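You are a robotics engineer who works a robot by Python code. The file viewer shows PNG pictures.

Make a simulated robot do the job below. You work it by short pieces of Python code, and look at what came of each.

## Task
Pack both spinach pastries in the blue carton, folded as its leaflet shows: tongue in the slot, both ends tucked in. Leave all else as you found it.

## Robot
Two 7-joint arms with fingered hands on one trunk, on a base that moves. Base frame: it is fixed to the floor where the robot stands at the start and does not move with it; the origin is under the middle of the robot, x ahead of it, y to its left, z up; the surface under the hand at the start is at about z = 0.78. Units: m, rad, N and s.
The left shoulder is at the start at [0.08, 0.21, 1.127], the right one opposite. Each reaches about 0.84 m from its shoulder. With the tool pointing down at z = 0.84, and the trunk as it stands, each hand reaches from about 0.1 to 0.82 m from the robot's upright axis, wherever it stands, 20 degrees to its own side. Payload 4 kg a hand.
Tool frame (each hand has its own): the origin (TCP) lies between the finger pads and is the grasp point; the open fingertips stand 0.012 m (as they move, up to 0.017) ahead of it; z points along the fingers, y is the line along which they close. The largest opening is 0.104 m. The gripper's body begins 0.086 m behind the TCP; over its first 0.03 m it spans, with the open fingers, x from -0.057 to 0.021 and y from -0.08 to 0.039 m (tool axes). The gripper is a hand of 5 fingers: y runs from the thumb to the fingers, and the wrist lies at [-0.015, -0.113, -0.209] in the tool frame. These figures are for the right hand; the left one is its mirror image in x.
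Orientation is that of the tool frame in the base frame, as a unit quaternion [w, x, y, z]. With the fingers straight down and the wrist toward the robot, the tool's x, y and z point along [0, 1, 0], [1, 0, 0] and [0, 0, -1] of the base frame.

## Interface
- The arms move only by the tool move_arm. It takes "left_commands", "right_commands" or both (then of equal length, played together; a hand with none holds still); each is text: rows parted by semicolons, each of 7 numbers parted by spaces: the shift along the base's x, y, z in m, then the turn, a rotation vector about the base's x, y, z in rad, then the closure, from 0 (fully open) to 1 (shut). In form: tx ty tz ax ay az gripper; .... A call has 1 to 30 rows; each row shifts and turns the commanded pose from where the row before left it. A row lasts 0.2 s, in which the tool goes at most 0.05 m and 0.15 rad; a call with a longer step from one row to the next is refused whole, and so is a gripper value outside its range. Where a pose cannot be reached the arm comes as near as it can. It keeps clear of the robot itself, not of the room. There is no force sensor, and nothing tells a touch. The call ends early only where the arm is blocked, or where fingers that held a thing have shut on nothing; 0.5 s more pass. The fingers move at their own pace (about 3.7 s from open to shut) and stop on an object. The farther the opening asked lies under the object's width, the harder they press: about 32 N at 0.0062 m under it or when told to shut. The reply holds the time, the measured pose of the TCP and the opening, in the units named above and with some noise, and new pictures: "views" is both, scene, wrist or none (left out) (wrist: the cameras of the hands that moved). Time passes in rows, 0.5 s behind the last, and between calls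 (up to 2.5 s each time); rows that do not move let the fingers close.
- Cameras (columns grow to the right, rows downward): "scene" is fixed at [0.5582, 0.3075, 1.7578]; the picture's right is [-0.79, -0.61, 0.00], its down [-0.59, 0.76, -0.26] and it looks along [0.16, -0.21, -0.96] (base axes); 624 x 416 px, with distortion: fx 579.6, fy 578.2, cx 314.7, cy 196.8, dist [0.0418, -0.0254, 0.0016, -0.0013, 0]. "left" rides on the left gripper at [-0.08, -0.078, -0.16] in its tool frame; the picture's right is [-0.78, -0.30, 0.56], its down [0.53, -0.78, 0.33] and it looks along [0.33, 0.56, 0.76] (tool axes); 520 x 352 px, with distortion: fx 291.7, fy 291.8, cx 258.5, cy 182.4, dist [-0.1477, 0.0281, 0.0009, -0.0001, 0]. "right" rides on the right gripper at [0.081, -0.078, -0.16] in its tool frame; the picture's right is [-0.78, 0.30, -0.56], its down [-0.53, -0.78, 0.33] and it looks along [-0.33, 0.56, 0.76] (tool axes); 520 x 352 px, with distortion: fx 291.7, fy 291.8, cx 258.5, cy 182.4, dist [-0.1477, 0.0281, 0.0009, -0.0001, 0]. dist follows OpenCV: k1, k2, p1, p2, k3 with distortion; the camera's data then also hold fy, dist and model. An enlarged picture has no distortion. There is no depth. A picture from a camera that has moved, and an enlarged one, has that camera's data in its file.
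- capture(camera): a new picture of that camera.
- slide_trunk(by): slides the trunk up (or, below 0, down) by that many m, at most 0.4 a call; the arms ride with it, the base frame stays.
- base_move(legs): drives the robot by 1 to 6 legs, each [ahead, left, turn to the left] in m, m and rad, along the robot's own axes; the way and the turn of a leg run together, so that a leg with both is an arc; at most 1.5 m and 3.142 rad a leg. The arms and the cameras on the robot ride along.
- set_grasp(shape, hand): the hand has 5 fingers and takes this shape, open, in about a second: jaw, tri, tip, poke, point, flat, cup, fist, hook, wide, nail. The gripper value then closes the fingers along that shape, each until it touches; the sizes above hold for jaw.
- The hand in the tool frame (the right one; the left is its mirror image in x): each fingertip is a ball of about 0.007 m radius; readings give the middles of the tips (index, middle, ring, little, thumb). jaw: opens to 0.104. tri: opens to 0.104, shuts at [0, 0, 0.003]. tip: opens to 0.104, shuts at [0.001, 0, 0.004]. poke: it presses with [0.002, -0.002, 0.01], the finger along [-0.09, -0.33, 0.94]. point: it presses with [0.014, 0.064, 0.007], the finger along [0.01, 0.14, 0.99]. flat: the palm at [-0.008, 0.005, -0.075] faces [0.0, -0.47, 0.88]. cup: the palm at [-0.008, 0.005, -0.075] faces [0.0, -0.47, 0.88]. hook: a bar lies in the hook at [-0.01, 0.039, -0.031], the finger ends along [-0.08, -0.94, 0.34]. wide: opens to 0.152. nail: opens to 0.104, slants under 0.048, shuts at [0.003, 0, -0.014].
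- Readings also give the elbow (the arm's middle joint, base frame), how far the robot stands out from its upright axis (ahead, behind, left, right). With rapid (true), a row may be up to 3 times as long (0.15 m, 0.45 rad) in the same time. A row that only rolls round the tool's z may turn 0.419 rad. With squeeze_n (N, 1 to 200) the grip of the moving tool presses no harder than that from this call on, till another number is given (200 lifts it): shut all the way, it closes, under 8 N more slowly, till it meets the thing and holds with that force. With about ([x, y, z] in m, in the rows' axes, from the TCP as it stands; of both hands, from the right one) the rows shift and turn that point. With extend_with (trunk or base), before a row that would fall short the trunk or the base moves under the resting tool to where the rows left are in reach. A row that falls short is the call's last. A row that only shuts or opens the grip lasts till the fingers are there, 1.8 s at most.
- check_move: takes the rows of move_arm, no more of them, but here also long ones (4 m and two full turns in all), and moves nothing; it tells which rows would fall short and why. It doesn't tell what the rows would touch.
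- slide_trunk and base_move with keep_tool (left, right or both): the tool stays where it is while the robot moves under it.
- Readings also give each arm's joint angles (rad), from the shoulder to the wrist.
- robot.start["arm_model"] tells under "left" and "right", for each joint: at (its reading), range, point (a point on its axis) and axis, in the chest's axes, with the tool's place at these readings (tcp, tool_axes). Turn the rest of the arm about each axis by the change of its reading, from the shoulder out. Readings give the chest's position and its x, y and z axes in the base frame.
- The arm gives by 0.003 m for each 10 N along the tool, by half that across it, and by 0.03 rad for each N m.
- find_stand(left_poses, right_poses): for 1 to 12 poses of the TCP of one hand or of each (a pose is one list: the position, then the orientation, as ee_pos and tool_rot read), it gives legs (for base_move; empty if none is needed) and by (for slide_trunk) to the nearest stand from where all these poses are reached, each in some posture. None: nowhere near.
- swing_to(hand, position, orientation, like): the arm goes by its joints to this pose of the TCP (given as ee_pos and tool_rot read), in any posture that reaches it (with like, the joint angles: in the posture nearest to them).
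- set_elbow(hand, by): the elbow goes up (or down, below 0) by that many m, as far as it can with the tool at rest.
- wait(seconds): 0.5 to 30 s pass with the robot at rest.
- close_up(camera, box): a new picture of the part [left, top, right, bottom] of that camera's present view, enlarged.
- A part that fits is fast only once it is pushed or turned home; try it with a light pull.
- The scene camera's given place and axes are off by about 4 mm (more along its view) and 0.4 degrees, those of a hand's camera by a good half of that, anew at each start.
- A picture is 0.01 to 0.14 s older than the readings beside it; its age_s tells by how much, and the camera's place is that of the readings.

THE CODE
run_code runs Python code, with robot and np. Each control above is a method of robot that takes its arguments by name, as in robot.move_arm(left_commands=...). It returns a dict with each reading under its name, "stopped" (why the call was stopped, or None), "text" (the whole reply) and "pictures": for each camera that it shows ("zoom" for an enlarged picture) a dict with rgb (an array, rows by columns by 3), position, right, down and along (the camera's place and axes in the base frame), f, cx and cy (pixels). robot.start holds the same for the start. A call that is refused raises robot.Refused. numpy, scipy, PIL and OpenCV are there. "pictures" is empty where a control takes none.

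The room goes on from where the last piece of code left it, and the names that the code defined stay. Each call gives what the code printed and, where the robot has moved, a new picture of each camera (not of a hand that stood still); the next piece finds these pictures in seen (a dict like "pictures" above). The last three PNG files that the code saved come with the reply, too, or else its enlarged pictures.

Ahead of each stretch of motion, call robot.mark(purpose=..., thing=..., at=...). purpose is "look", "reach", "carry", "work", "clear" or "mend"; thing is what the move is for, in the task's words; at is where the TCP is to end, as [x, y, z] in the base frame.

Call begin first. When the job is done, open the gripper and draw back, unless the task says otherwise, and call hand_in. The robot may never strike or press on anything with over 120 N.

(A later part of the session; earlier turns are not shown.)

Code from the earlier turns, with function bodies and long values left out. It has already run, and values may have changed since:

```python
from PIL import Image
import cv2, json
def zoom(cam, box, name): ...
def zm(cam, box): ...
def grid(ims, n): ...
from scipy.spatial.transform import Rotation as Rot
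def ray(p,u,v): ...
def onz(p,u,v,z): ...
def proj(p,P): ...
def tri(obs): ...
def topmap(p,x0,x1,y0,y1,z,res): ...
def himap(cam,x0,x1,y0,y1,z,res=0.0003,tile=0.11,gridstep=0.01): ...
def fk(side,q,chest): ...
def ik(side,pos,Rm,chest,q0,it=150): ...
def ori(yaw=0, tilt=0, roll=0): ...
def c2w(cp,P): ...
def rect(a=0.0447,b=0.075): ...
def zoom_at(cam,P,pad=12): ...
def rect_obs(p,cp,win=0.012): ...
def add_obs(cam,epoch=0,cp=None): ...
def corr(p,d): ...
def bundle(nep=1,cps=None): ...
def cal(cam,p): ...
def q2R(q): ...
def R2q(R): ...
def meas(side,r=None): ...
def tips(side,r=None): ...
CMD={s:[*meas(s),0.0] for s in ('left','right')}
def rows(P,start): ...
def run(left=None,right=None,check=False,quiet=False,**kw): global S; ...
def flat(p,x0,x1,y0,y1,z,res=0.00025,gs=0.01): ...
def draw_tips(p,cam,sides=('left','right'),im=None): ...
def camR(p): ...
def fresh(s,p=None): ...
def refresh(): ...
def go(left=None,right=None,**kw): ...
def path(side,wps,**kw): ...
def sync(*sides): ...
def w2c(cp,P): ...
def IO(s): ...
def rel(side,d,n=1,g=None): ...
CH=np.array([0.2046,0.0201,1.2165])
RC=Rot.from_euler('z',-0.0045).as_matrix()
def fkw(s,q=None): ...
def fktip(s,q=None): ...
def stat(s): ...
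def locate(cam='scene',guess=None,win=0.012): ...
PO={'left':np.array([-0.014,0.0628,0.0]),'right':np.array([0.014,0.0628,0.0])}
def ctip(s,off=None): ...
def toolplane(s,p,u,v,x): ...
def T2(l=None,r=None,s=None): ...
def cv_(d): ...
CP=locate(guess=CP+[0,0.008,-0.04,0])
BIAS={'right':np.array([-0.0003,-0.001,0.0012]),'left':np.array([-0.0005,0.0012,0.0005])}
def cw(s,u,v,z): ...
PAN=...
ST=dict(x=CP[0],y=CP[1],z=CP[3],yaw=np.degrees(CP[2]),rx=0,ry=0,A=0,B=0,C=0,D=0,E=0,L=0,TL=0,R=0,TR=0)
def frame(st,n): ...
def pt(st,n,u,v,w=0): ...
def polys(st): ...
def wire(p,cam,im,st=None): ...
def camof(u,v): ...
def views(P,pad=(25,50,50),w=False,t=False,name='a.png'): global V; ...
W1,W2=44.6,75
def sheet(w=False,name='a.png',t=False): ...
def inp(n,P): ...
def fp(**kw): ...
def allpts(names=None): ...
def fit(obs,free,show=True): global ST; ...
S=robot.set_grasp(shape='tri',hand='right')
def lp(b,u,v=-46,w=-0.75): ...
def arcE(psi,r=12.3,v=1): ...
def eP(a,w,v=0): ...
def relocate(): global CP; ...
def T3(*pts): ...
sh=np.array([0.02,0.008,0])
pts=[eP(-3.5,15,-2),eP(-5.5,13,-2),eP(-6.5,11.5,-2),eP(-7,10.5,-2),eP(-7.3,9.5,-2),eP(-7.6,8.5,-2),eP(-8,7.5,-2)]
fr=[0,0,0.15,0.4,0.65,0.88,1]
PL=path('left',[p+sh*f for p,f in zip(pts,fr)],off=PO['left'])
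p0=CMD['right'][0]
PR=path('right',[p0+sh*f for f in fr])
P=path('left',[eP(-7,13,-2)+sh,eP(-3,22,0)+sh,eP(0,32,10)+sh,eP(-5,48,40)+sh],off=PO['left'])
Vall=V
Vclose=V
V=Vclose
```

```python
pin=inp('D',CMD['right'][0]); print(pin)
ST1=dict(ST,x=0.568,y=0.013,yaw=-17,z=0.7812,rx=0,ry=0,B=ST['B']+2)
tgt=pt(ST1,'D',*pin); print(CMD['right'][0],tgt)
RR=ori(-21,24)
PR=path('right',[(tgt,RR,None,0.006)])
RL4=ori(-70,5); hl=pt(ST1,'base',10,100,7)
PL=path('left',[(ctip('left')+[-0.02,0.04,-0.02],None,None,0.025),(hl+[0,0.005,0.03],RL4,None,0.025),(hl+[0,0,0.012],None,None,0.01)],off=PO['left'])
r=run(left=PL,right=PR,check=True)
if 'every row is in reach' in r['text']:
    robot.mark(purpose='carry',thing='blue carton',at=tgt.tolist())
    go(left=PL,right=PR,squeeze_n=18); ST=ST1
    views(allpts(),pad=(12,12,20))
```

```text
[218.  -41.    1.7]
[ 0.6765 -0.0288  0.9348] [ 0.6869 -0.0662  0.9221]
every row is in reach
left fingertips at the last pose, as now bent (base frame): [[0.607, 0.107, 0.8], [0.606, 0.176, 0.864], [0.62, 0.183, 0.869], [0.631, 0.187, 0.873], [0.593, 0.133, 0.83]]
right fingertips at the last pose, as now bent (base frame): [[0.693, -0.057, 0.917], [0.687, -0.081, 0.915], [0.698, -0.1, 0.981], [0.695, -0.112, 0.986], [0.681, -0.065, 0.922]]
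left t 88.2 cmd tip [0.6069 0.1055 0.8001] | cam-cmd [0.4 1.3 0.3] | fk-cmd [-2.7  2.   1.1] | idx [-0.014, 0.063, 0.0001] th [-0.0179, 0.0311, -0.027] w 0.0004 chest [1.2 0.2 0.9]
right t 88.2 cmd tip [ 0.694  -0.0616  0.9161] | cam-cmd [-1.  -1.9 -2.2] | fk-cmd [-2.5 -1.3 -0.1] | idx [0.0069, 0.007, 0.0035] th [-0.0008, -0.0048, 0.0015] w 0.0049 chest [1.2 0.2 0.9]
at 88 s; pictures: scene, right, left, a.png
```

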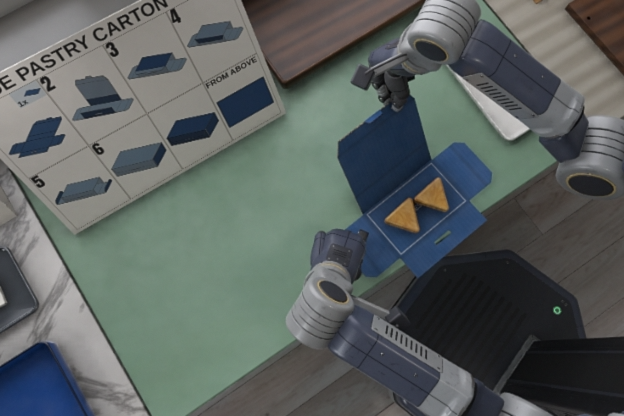

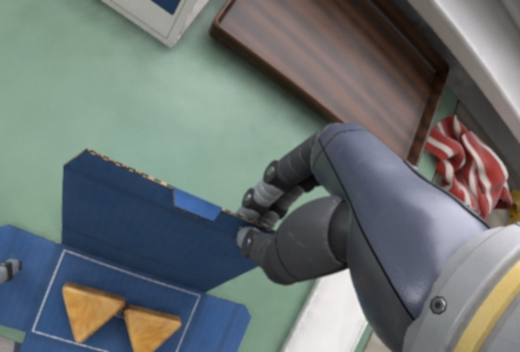

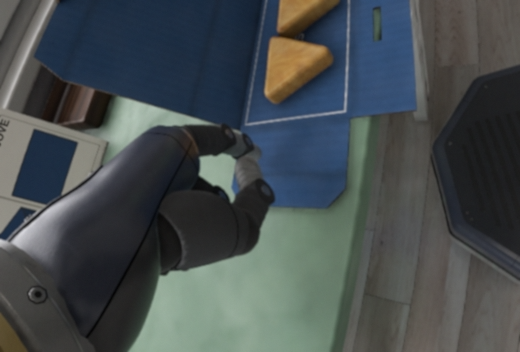

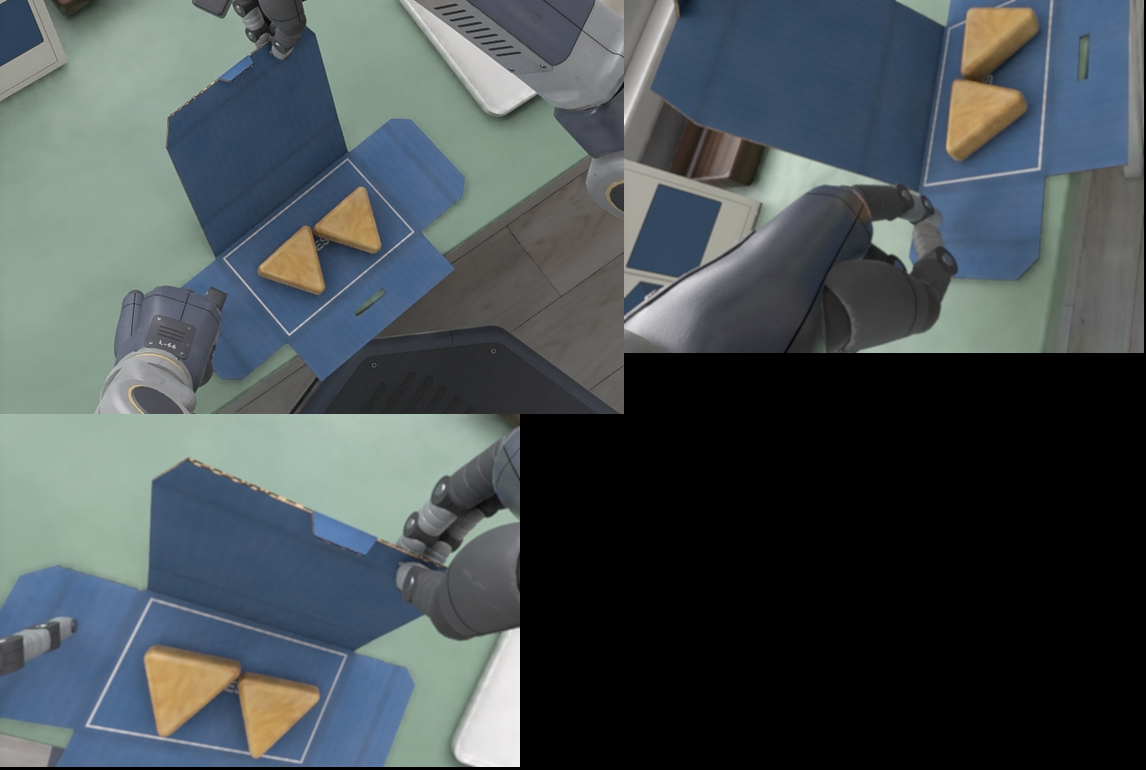

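```python
HW=0.0
def frame(st,n):
    par,hp,ax,_=PAN[n]
    if par is None: return Rot.from_euler('ZYX',[st['yaw'],st['ry'],st['rx']],degrees=True).as_matrix(),np.array([st['x'],st['y'],st['z']])
    R,t=frame(st,par); h=np.array([*hp,-0.7])/1e3; Ri=Rot.from_rotvec(np.radians(st[n])*np.array([*ax,0.])).as_matrix()
    return R@Ri,R@(h-Ri@h)+t
ST.update(B=58,C=0,D=3)
o=[('base',W1,W2,223,258),('base',W1,-W2,348,159),('base',-W1,-W2,413,232),('base',-W1,W2,290,335),('A',-93.4,80,320,380),('A',-93.4,-80,454,268),('TR',36.3,-147,413,120),('D',224.3,68.4,168,120),('C',198.3,80,167,149),('B',95.9,80,202,225),
('base',W1,W2,924,186),('base',-W1,W2,1039,169),('C',198.3,80,690,119),('D',224.3,68.4,651,91),('A',-93.4,80,1127,165),('B',95.9,80,857,171),
('base',W1,-W2,346,656),('base',W1,W2,152,599),('base',-W1,W2,88,725),('base',-W1,-W2,302,762),('D',224.3,16.2,311,515),('D',224.3,-16.2,376,542),('D',224.3,68.4,186,461),('C',198.3,80,152,481)]
fit(o,['x','y','z','yaw','rx','ry','B','C','D'])
print(inp('D',tips('right')[[0,1,4]]),inp('base',tips('left')[0]))
print(inp('base',T3((168,120),(651,91),(186,461))),inp('base',T3((167,149),(690,119),(152,481))))
```

```text
x=0.5653(0.00025)  y=0.003655(0.00046)  z=0.779(0.0013)  yaw=-13.17(0.13)  rx=-0.3329(0.17)  ry=-0.5101(0.52)  B=56.86(1.3)  C=1.672(1.6)  D=-3.219(1.8) | res mm [1.  0.2 0.5 1.1 1.3 1.3 1.3 1.7 0.1 0.8 1.2 0.7 2.5 3.  0.5 3.  0.3 0.3 0.4 0.8 0.7 0.6 0.3 1.3] cam [ 1.9  1.2  2.4  0.  -2.5 -2.4 -0.6 -1.1 -0.2  2.2  1.   1. ]
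[[212.1 -37.1  -6.1]
 [211.9 -53.4  -4.9]
 [211.5 -43.3   6.7]] [ 17.6 109.9  21.9]
[0.7184 0.0393 0.9245] [0.5 0.3 0.4]
[0.7077 0.0531 0.9065] [1.  0.5 0.8]
[142.3  68.8 144.6] [128.5  79.9 126.8]
at 88 s; pictures: b.png
```

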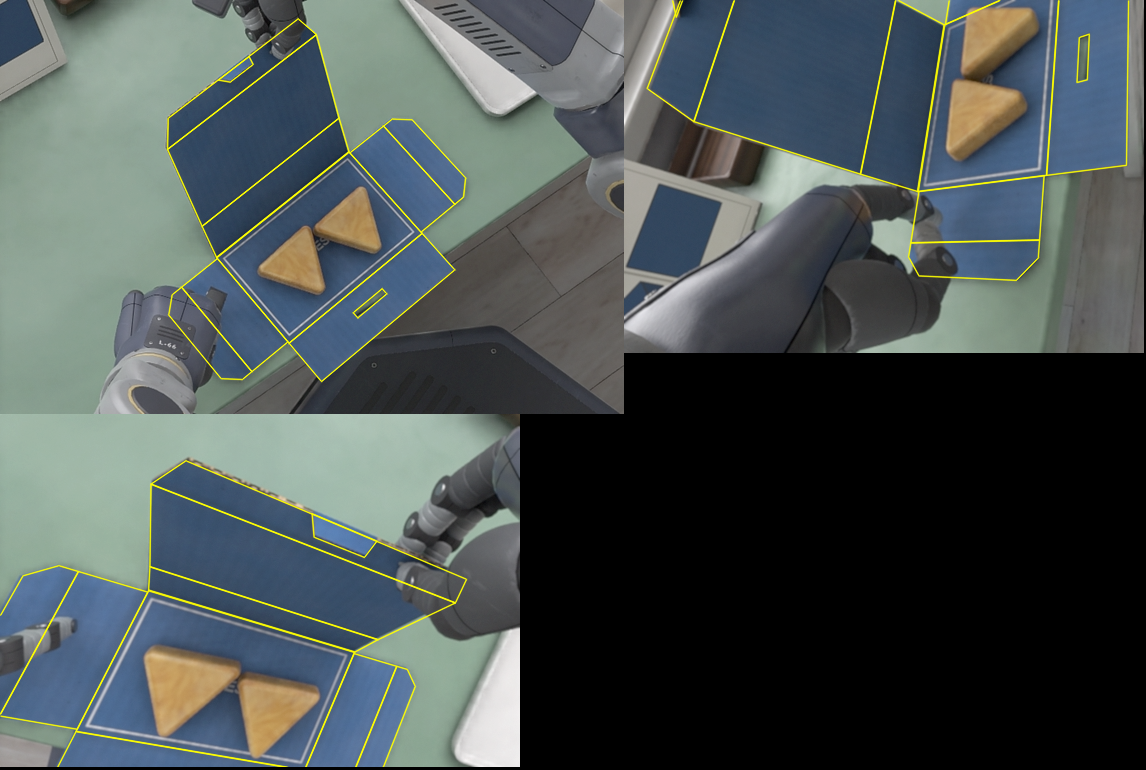

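```python
Dh=pt(ST,'C',198.3,-43,-0.7); relocate(); print(inp('base',Dh))
PL=path('left',[(cw('left',12,98,11),None,None,0.008),(cw('left',12,98,1.5),None,None,0.003)],off=PO['left'])
robot.mark(purpose='reach',thing='left end of the blue carton',at=PL[-1][0].tolist())
go(left=PL)
vax=cv_([0,1,0]); Bh=pt(ST,'base',50,-43,-0.7)
def rotv(a): return Rot.from_rotvec(-np.radians(a)*vax).as_matrix()   # a>0 folds toward the robot
offD=CMD['right'][1].T@(Dh-BIAS['right']-CMD['right'][0]); print(offD)
RD0=CMD['right'][1].copy()
def Dpose(a,b): return (Bh+rotv(b)@(Dh-Bh)-BIAS['right'],rotv(a)@RD0)
run(right=path('right',[Dpose(a,-a*0.18) for a in np.arange(6,91,6)],off=offD),check=True)
PR=path('right',[Dpose(a,-a*0.18) for a in np.arange(6,43,6)],off=offD)
robot.mark(purpose='work',thing='lip of the blue carton',at=PR[-1][0].tolist())
go(right=PR,squeeze_n=24); ST.update(B=48,C=4,D=40); print(S['right_fingertips'],S['right_joint angles'])
views(allpts(['base','B','C','D']),pad=(12,12,20),w=True,name='b.png'); sheet()
```

```text
locate scene [ 0.5657  0.0045 -0.2265  0.7812] 8 0.28
[127.1 -43.6 124.3]
left t 89.6 cmd tip [0.5994 0.0961 0.7826] | cam-cmd [0.4 0.1 5.2] | fk-cmd [-2.1  1.1  5.2] | idx [-0.014, 0.063, 0.0001] th [-0.0179, 0.0311, -0.027] w 0.0004 chest [ 0.5 -0.1  1.3]
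[0.0003 0.0001 0.0165]
every row is in reach
right fingertips at the last pose, as now bent (base frame): [[0.703, -0.065, 0.89], [0.699, -0.081, 0.89], [0.63, -0.084, 0.903], [0.623, -0.095, 0.903], [0.695, -0.07, 0.88]]
right t 91.5 cmd tip [ 0.7007 -0.063   0.91  ] | cam-cmd [-0.1 -0.6  1.6] | fk-cmd [-1.8 -0.8  3.1] | idx [0.007, 0.0071, 0.0044] th [0.0005, -0.0034, 0.0] w 0.0034 chest [ 0.5 -1.1  0.9]
[[0.007, 0.0071, 0.0044], [-0.0098, 0.0087, 0.004], [-0.0251, -0.005, -0.0648], [-0.0365, -0.0051, -0.0701], [0.0005, -0.0034, 0.0]] [-0.55, 0.047, -0.019, 1.796, -0.705, -1.182, 0.997]
at 91 s; pictures: scene, right, left, b.png, a.png
```

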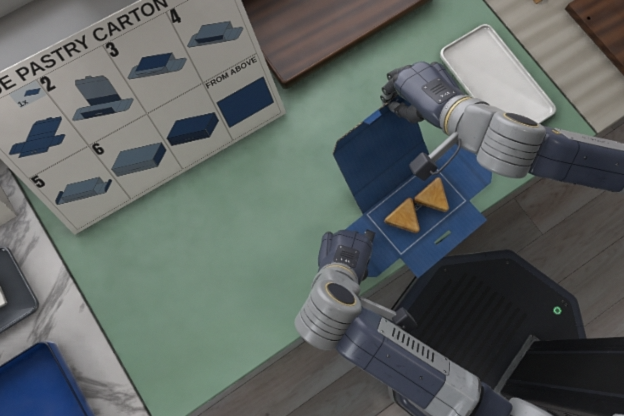

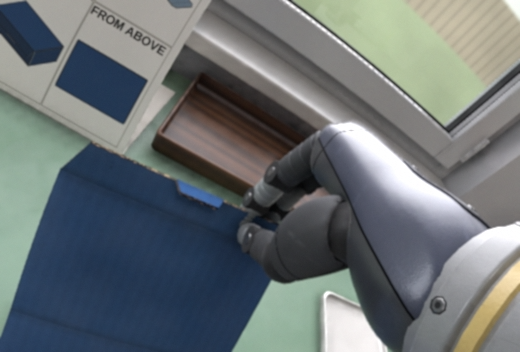

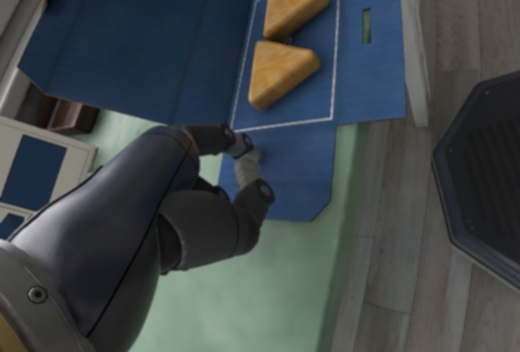

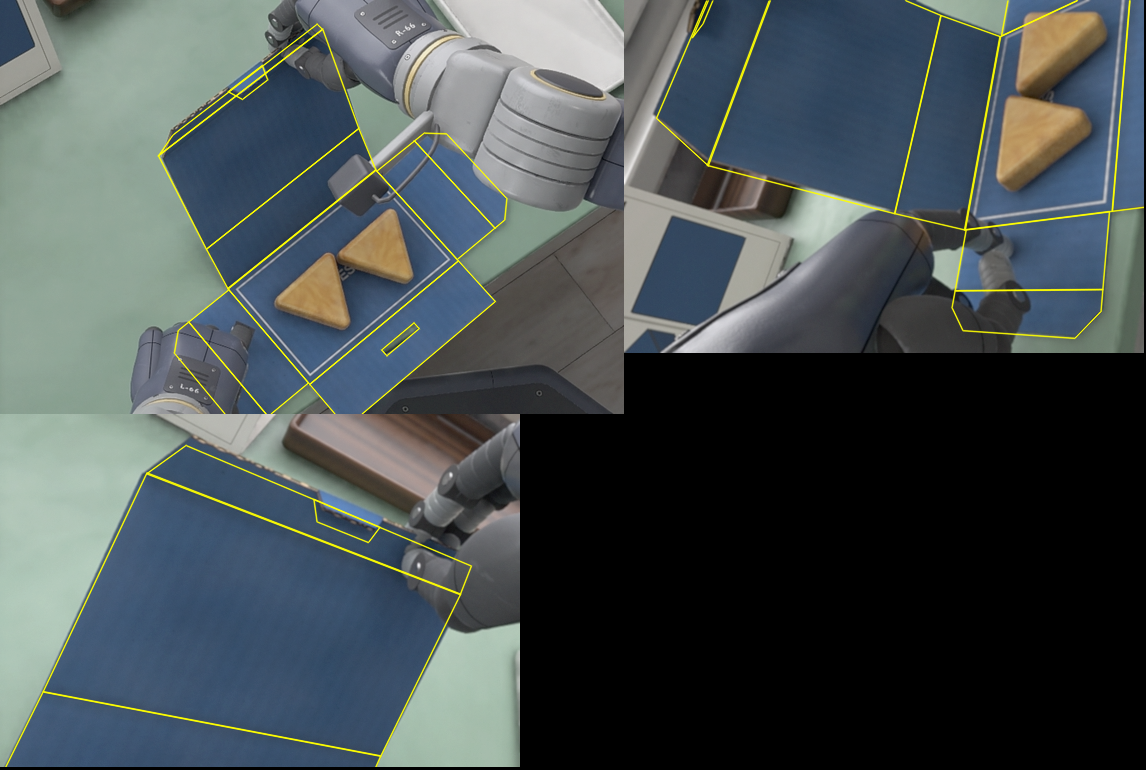

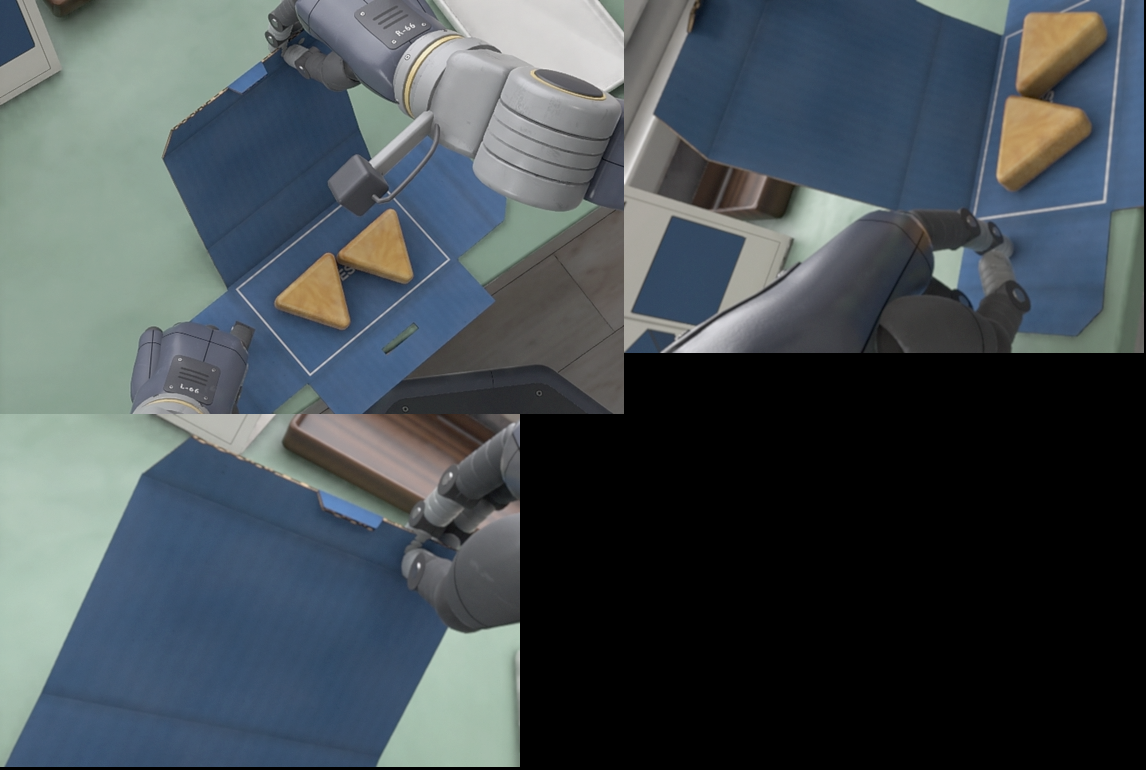

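```python
o=[('base',W1,W2,236,290),('base',-W1,-W2,449,260),('base',-W1,W2,311,375),('D',224.3,68.4,173,132),('C',198.3,80,165,159),('B',95.9,80,209,252),
('base',W1,W2,973,223),('base',-W1,W2,1105,203),('base',W1,-W2,1005,41),('C',198.3,80,709,159),('D',224.3,68.4,654,114),('B',95.9,80,897,207),('B',95.9,-80,943,15),
('D',224.3,16.2,316,493),('D',224.3,-16.2,381,521),('D',224.3,68.4,190,440),('C',198.3,80,142,474),('B',95.9,80,42,690)]
fit(o,['x','y','yaw','B','C','D'],show=False)
print(inp('D',tips('right')[[0,1,4]]),inp('base',tips('left')[0]))
views(pt(ST,'D',215,-35),pad=(16,36,40))
```

```text
x=0.565(0.00037)  y=0.004434(0.00034)  yaw=-12.96(0.15)  B=52.07(0.89)  C=1.964(1.2)  D=24.76(1.9) | res mm [0.9 0.6 0.6 0.4 1.  0.8 1.3 1.  0.6 0.5 0.1 2.4 0.9 0.1 0.4 0.8 0.3 0.6] cam [-0.4  1.8 -3.2  4.4 -0.1  0.1  1.8  0.1 -3.5 -1.8 -1.  -2.7]
[[211.9 -35.8  -7.3]
 [211.  -52.7  -7.1]
 [210.  -41.2   4.5]] [13.1 97.3  5.4]
at 91 s; pictures: a.png
```

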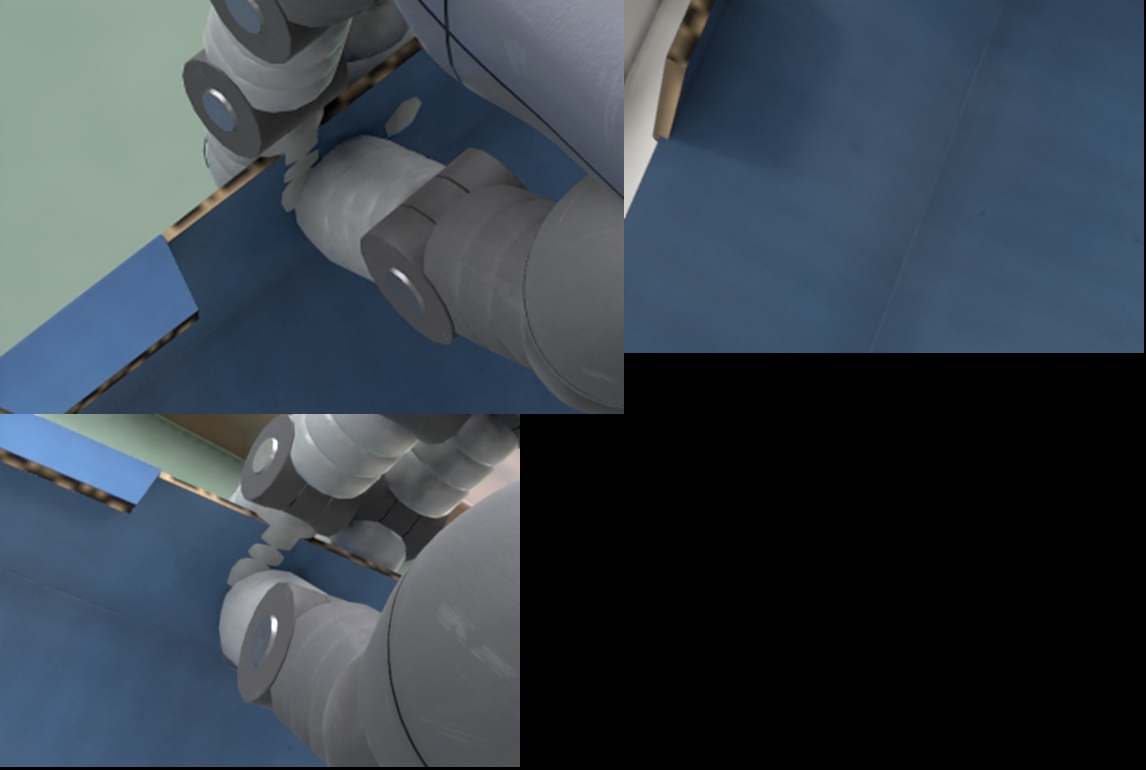

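```python
Dh=pt(ST,'C',198.3,-43,-0.7); bias=np.array([-0.0008,-0.0015,-0.0005])
offD=CMD['right'][1].T@(Dh-bias-CMD['right'][0]); print(offD); RD0=CMD['right'][1].copy()
def Dpose(a,b): return (Bh+rotv(b)@(Dh-Bh)-bias,rotv(a)@RD0)
PR=path('right',[Dpose(a,-a*0.3) for a in np.arange(6.5,46,6.5)],off=offD)
robot.mark(purpose='work',thing='lip of the blue carton',at=PR[-1][0].tolist())
go(right=PR); ST.update(B=38,C=3,D=82); print(S['right_fingertips'],S['right_joint angles'])
views(allpts(['base','B','C','D']),pad=(12,12,20),w=True,name='b.png'); sheet()
```

```text
[-0.0009 -0.0033  0.0108]
right t 93.5 cmd tip [ 0.7164 -0.0658  0.8891] | cam-cmd [-1.1 -2.1 -1.9] | fk-cmd [-2.1 -1.2 -0.7] | idx [0.0077, 0.0069, 0.0044] th [0.0008, -0.0026, 0.0005] w 0.0034 chest [ 0.7 -0.8  0.8]
[[0.0077, 0.0069, 0.0044], [-0.0105, 0.0087, 0.0037], [-0.0251, -0.005, -0.0648], [-0.0365, -0.0051, -0.0701], [0.0008, -0.0026, 0.0005]] [-0.641, -0.049, -0.058, 1.197, -2.03, -1.105, 2.304]
at 93 s; pictures: scene, right, b.png, a.png
```

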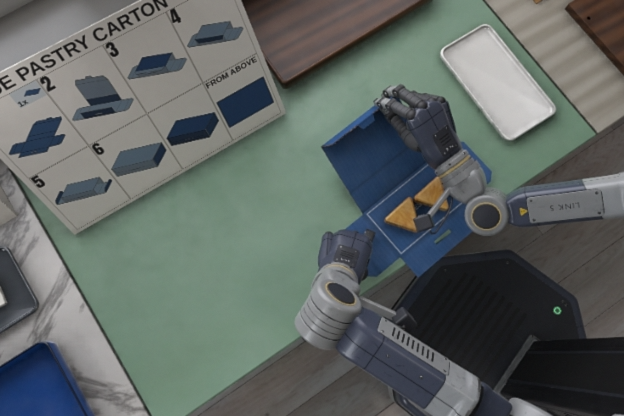

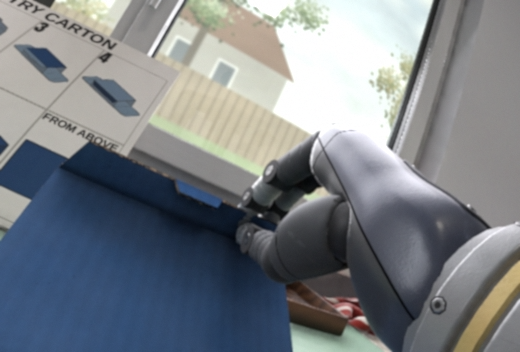

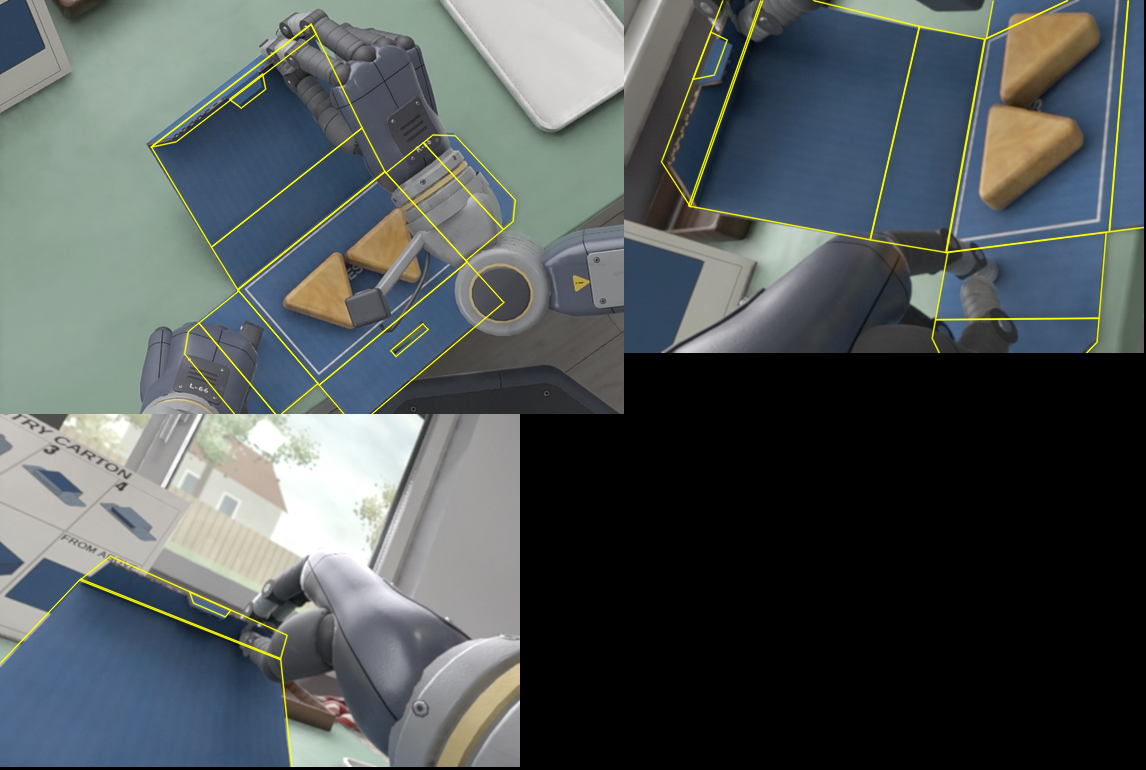

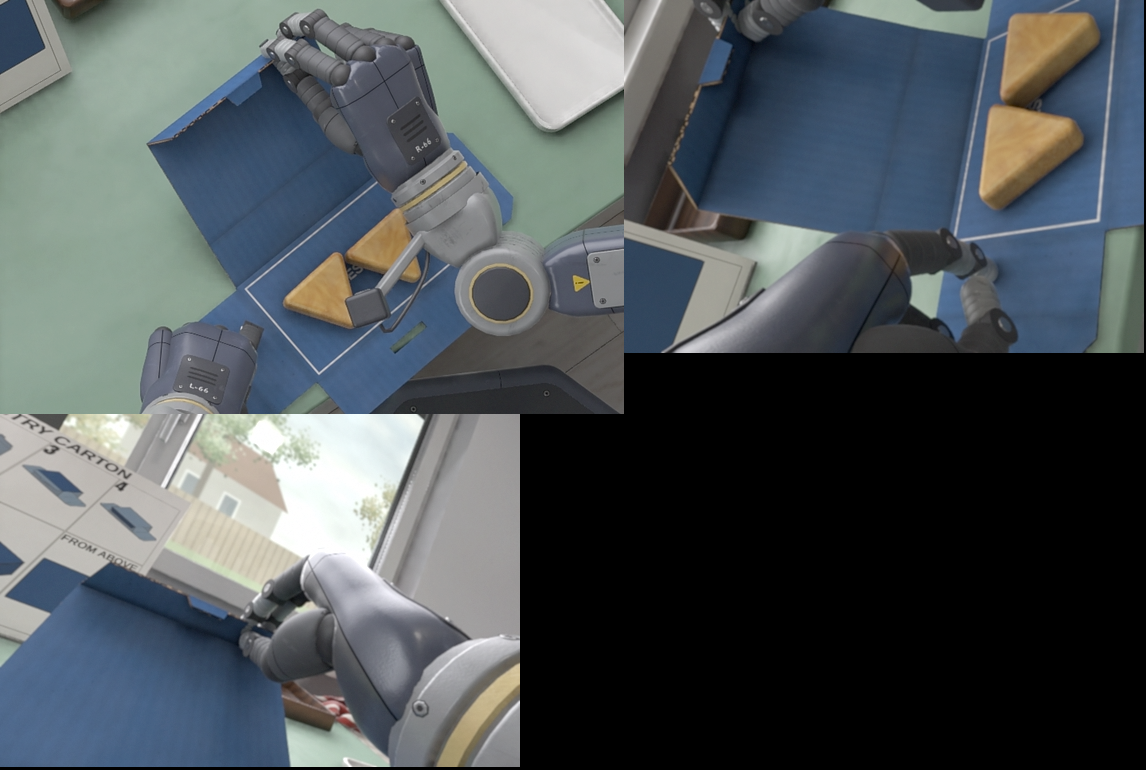

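```python
W=[Dpose(a,-a*0.3)+(g,) for a,g in [(38,1),(30,1),(22,1),(14,0.97),(6,0.9),(0,0.82)]]
p1,R1,_=W[-1]
W+=[(p1+[0,0,0.012],rotv(-4)@RD0,0.8),(p1+[-0.003,0,0.04],rotv(-10)@RD0,0.8),(p1+[-0.01,0,0.065],ori(-10,-5),0.8)]
PR=path('right',W,off=offD)
robot.mark(purpose='clear',thing='lip of the blue carton',at=PR[-1][0].tolist())
go(right=PR,squeeze_n=10); ST.update(B=50,C=1,D=45); print(S['right_fingertips'])
views(allpts(['base','B','C','D']),pad=(12,12,20),w=True,name='b.png'); sheet()
```

```text
right t 96.1 cmd tip [ 0.7018 -0.0617  0.9736] | cam-cmd [-0.  -1.5 -4.7] | fk-cmd [-2.7 -0.9 -2.9] | idx [0.008, 0.017, 0.004] th [0.0002, -0.0187, 0.0036] w 0.0221 chest [1.5 1.2 1.1]
[[0.008, 0.017, 0.004], [-0.0082, 0.0175, 0.0022], [-0.0249, -0.0067, -0.0551], [-0.0369, -0.0079, -0.0617], [0.0002, -0.0187, 0.0036]]
at 96 s; pictures: scene, right, left, b.png, a.png
```

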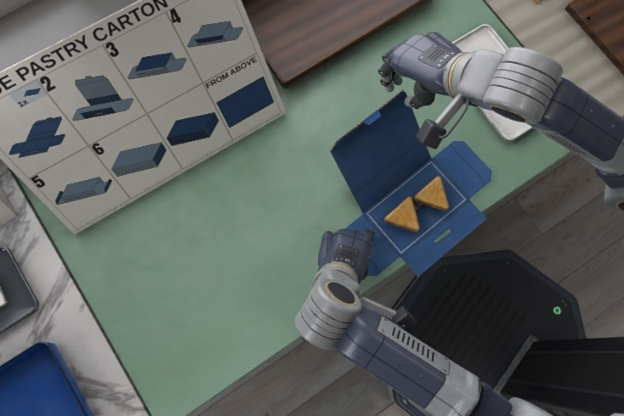

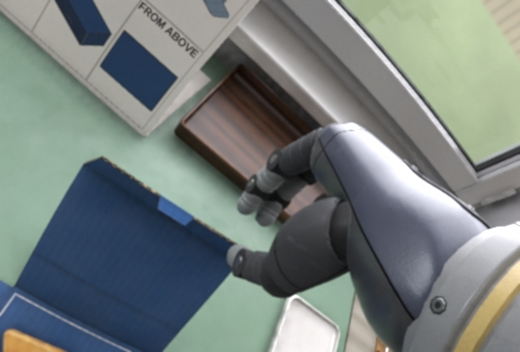

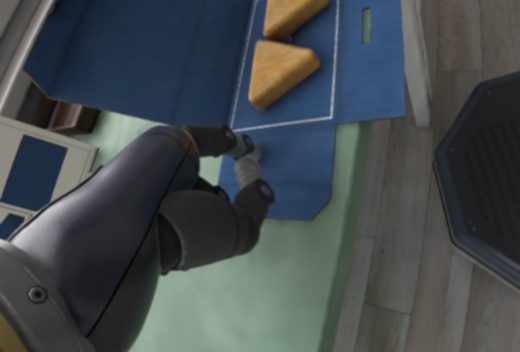

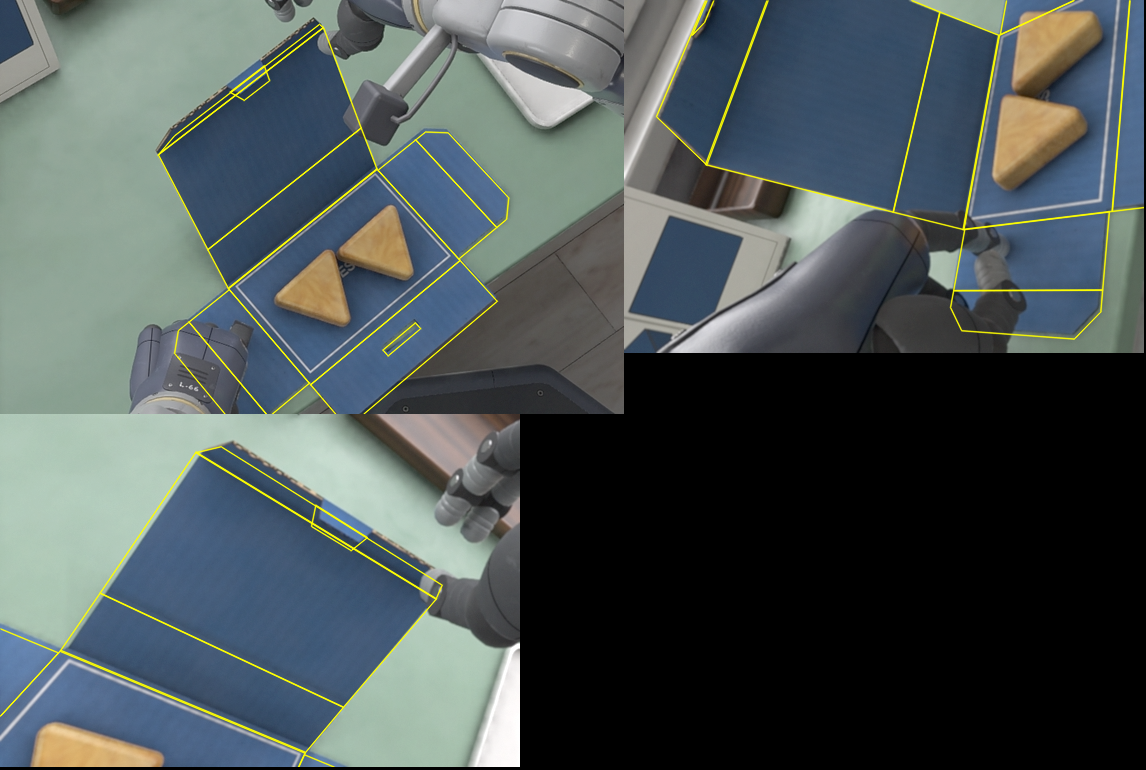

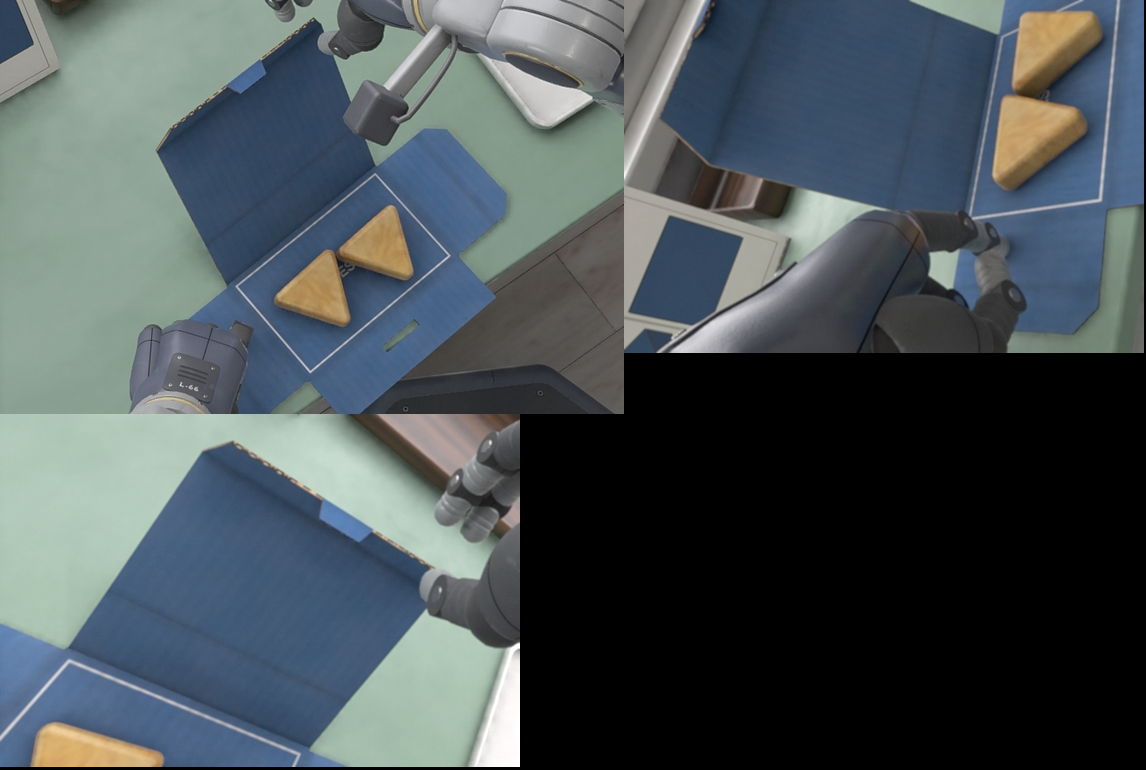

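```python
o=[('base',W1,W2,236,287),('base',-W1,-W2,450,256),('base',-W1,W2,311,372),('base',W1,-W2,376,174),('D',224.3,68.4,170,129),('C',198.3,80,158,152),('D',224.3,-68.4,316,20),
('base',W1,W2,971,219),('base',-W1,W2,1101,200),('base',W1,-W2,1002,37),('C',198.3,80,709,163),('D',224.3,68.4,661,117),('B',95.9,80,893,207),('B',95.9,-80,941,13),('D',224.3,16.2,696,39),
('D',224.3,16.2,322,502),('D',224.3,-16.2,371,535),('D',224.3,68.4,231,444),('C',198.3,80,202,453),('B',95.9,80,107,590),('base',W1,W2,70,660),('base',W1,-W2,300,755),('E',235.3,12,319,518),('E',235.3,-12,358,543),('E',235.3,12,242,95),('E',235.3,-12,267,75)]
fit(o,['x','y','yaw','B','C','D','E'],show=False)
robot.mark(purpose='reach',thing='front wall of the blue carton',at=[0.55,-0.08,0.98])
S=robot.base_move(legs=[[-0.122,0.07,-0.24]],keep_tool='left'); print(S['text'])
def rechest():
    global CH,RC
    CH=np.array(S['chest position']); a=np.array(S['chest axes']); RC=Rot.from_euler('z',np.arctan2(a[0][1],a[0][0])).as_matrix()
rechest(); refresh(); stat('left'); CMD['right'][:2]=meas('right'); stat('right')
```

```text
x=0.5662(0.00031)  y=0.002828(0.0003)  yaw=-12.83(0.12)  B=49.99(0.86)  C=0.4343(1.2)  D=41.5(1.3)  E=80.45(5.1) | res mm [0.7 0.2 0.5 0.4 1.6 0.9 0.6 0.4 0.3 0.8 0.8 0.1 1.6 1.  1.4 0.4 1.2 0.5 0.8 0.8 0.3 0.8 1.1 0.5 0.9 0.5] cam [ 0.1  1.7 -1.6  2.4 -4.2  0.3  0.7 -0.3 -1.7  0.1 -3.3  0.6]
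clock: 99.8
left_ee_pos: [0.588, 0.1574, 0.7918]
left_tool_rot: [-0.032, 0.984, 0.173, -0.004]
left_grip_width: 0.0959
left_shape: point
left_fingertips: [[-0.0142, 0.0619, 0.0], [0.0083, -0.0067, -0.0584], [0.0251, -0.0092, -0.0628], [0.0373, -0.0096, -0.0672], [-0.0179, 0.0311, -0.027]]
left_joint angles: [0.148, 0.239, 0.014, 1.358, 0.527, -1.356, -1.187]
left_elbow: [0.2702, 0.2854, 0.9824]
right_ee_pos: [0.5312, -0.0964, 0.9716]
right_tool_rot: [0.034, 0.841, 0.54, 0.024]
right_grip_width: 0.0221
right_shape: tri
right_fingertips: [[0.008, 0.017, 0.004], [-0.0082, 0.0175, 0.0022], [-0.0249, -0.0067, -0.0551], [-0.0369, -0.0079, -0.0617], [0.0002, -0.0187, 0.0036]]
right_joint angles: [-0.457, 0.278, -0.005, 1.904, -0.407, -1.557, 0.515]
right_elbow: [0.1749, -0.1045, 0.9827]
trunk travel left (down, up): [-0.652, 0.188]
robot x, y, heading: [0.0905, 0.1072, -0.251]
stands out: [0.54, 0.27, 0.322, 0.296]
chest position: [0.0898, 0.1052, 1.2774]
chest axes: [[0.9688, -0.2479, -0.0016], [0.2479, 0.9688, -0.0004], [0.0017, 0.0, 1.0]]
left t 99.8 cmd tip [0.5989 0.097  0.7828] | cam-cmd [-1.9 -1.4  4.3] | fk-cmd [-3.1 -0.9  7.1] | idx [-0.0142, 0.0619, 0.0] th [-0.0179, 0.0311, -0.027] w 0.0959 chest [0. 0. 0.]
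right t 99.8 cmd tip [ 0.5494 -0.0966  0.9693] | cam-cmd [0. 0. 0.] | fk-cmd [-0.4  1.1  3. ] | idx [0.008, 0.017, 0.004] th [0.0002, -0.0187, 0.0036] w 0.0221 chest [0. 0. 0.]
at 100 s; pictures: scene, right, left
```

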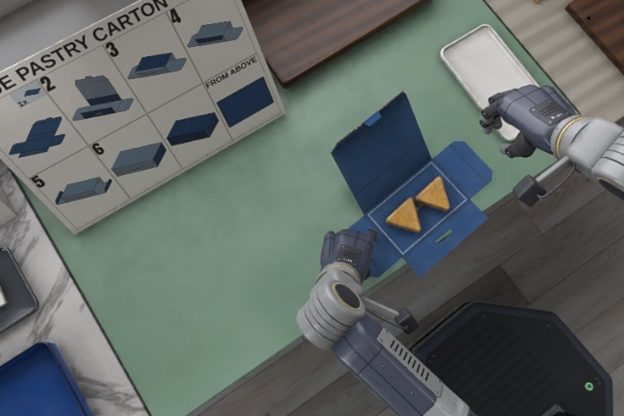

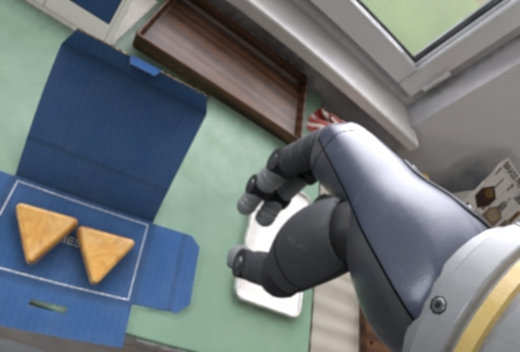

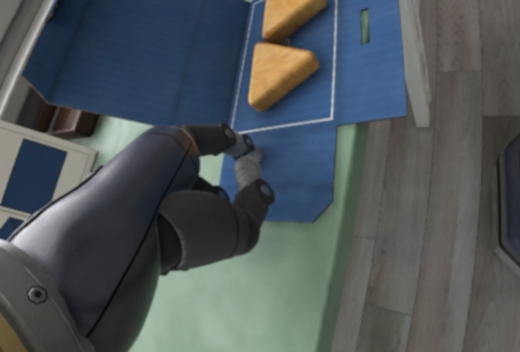

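```python
relocate()
def cmap(cam,u0,u1,v0,v1,z,res=0.25,gs=10):
    p=cal(cam,zoom_at(cam,c2w(CP,np.array([[u,v,z] for u in (u0,u1) for v in (v0,v1)])/1e3),2))
    us=np.arange(u1,u0,-res); vs=np.arange(v1,v0,-res); U,Vv=np.meshgrid(us,vs,indexing='ij')
    uv=proj(p,c2w(CP,np.stack([U.ravel(),Vv.ravel(),np.full(U.size,z)],1)/1e3)).reshape(U.shape+(2,)).astype(np.float32)
    out=cv2.remap(p['rgb'],uv[...,0],uv[...,1],cv2.INTER_CUBIC); out=(255*(out/255.)**0.75).astype(np.uint8); ov=out.copy()
    for u in np.arange(np.ceil(u0/gs)*gs,u1,gs): r=int((u1-u)/res); cv2.line(ov,(0,r),(out.shape[1],r),(255,255,0),1)
    for v in np.arange(np.ceil(v0/gs)*gs,v1,gs): c=int((v1-v)/res); cv2.line(ov,(c,0),(c,out.shape[0]),(255,255,0),1)
    out=(out*0.85+ov*0.15).astype(np.uint8)
    for u in np.arange(np.ceil(u0/gs/2)*gs*2,u1,2*gs): cv2.putText(out,'%d'%u,(2,int((u1-u)/res)-2),0,0.4,(255,255,0))
    for v in np.arange(np.ceil(v0/gs/2)*gs*2,v1,2*gs): cv2.putText(out,'%d'%v,(int((v1-v)/res)+2,12),0,0.4,(255,255,0))
    return out
Image.fromarray(np.vstack([cmap('scene',-100,60,-90,90,17),cmap('right',-60,60,-90,90,17)])).save('a.png')
print(locate('right'))
```

```text
locate scene [ 0.565   0.0025 -0.2112  0.7812] 8 0.28
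locate right [ 0.5637  0.0016 -0.2114  0.7812] 8 0.38
[ 0.5637  0.0016 -0.2114  0.7812]
at 100 s; pictures: a.png
```

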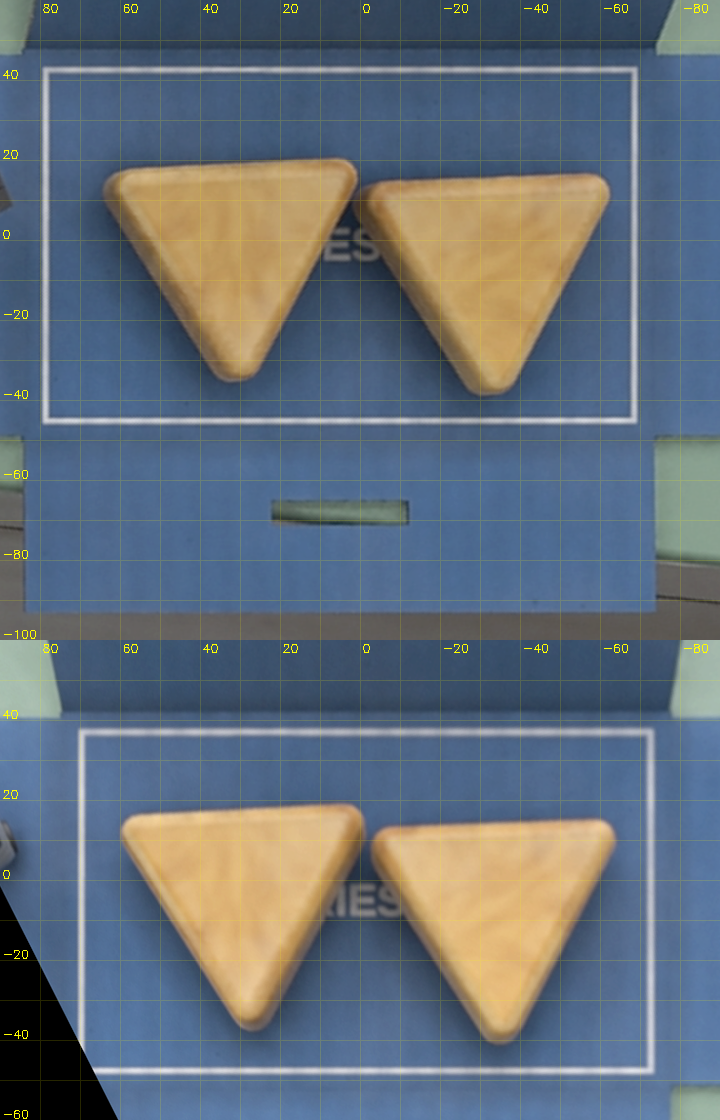

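```python
BIAS['right']=np.array([0.0005,0.0005,-0.0005])
def orc(yaw=0,tilt=0,roll=0): return ori(ST['yaw']+yaw,tilt,roll)
TO=np.array([0,0.0075,0.003]); Rq=orc(2,-10)
PR=path('right',[(cw('right',-52,-36,45),Rq,0.96,0.03),(cw('right',-52,-34,24),None,None,0.011),(cw('right',-51,-34,13.5),None,None,0.006)],off=TO)
robot.mark(purpose='reach',thing='spinach pastry',at=PR[-1][0].tolist())
go(right=PR); print(inp('base',tips('right')[[0,1,4]]))
views(c2w(CP,[-0.03,-0.02,0.01]),pad=(40,90,80),t=True)
```

```text
right t 102.4 cmd tip [ 0.5102 -0.0118  0.7952] | cam-cmd [ 1.6 -0.2  1.2] | fk-cmd [1.2 1.  3.3] | idx [0.0091, 0.0086, 0.0032] th [0.0006, -0.0101, 0.0035] w 0.0032 chest [ 0.  -0.1  0. ]
[[-49.  -25.3  15.2]
 [-48.  -43.4  14.9]
 [-67.1 -34.4  11.6]]
at 102 s; pictures: scene, right, left, a.png
```

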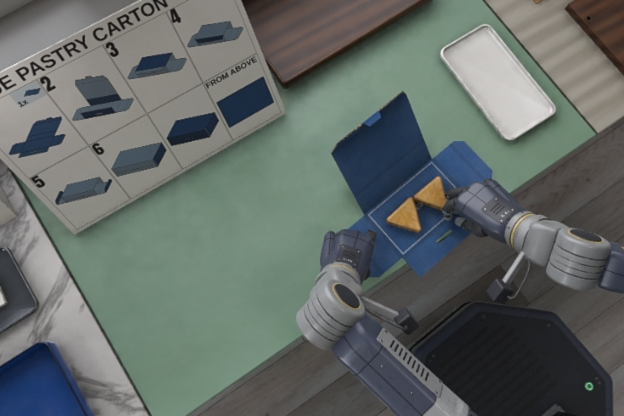

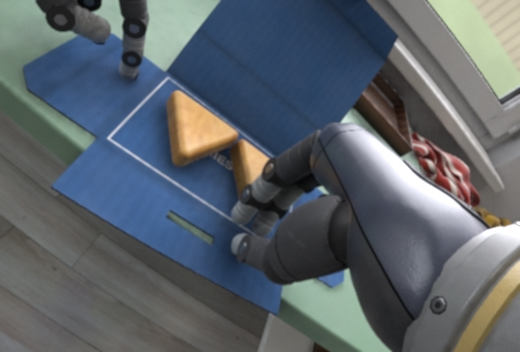

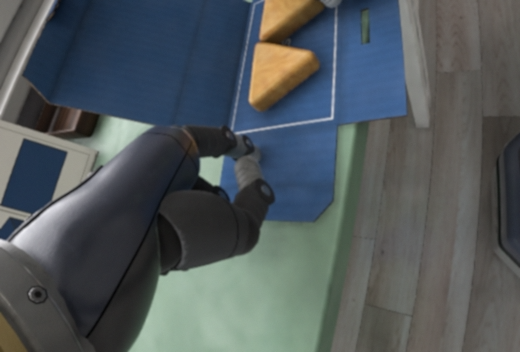

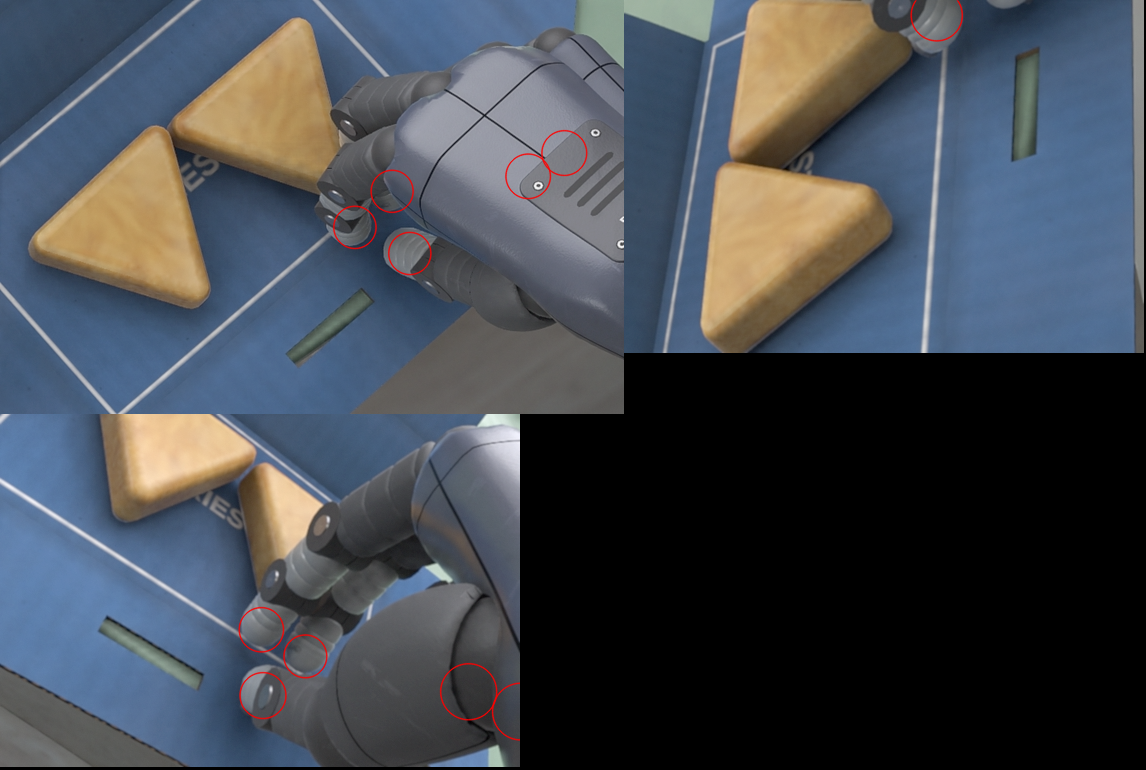

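```python
BIAS['right']=np.array([0.0022,0.0,0.001])
PR=path('right',[(cw('right',-45,-34,13.3),),(cw('right',-13,-36.5,13.3),None,None,0.007)],off=TO)
robot.mark(purpose='work',thing='spinach pastry',at=PR[-1][0].tolist()); go(right=PR)
PR=path('right',[cw('right',-24,-35,15),cw('right',-42,-20,17),cw('right',-52,5,17),cw('right',-51,23,15),cw('right',-47,28,13.3)],off=TO)
robot.mark(purpose='reach',thing='other spinach pastry',at=PR[-1][0].tolist()); go(right=PR)
print(inp('base',tips('right')[[0,1,4]]))
Image.fromarray(cmap('scene',-70,60,-90,90,17)).save('a.png')
```

```text
right t 104.9 cmd tip [ 0.5456 -0.0227  0.7924] | cam-cmd [-0.3 -1.5 -0.2] | fk-cmd [0.3 0.5 3.4] | idx [0.0082, 0.0091, 0.0044] th [0.0006, -0.0101, 0.0035] w 0.004 chest [-0.2  0.1  0.1]
right t 106.4 cmd tip [0.526  0.0483 0.7912] | cam-cmd [ 0.2 -0.6  1.2] | fk-cmd [0.2 0.7 3.3] | idx [0.009, 0.0088, 0.0056] th [-0.001, -0.01, 0.0028] w 0.0035 chest [-0.2 -0.2  0.1]
[[-47.4  36.1  11.2]
 [-47.   18.1  13.2]
 [-66.1  25.5  10.7]]
at 106 s; pictures: scene, right, left, a.png
```

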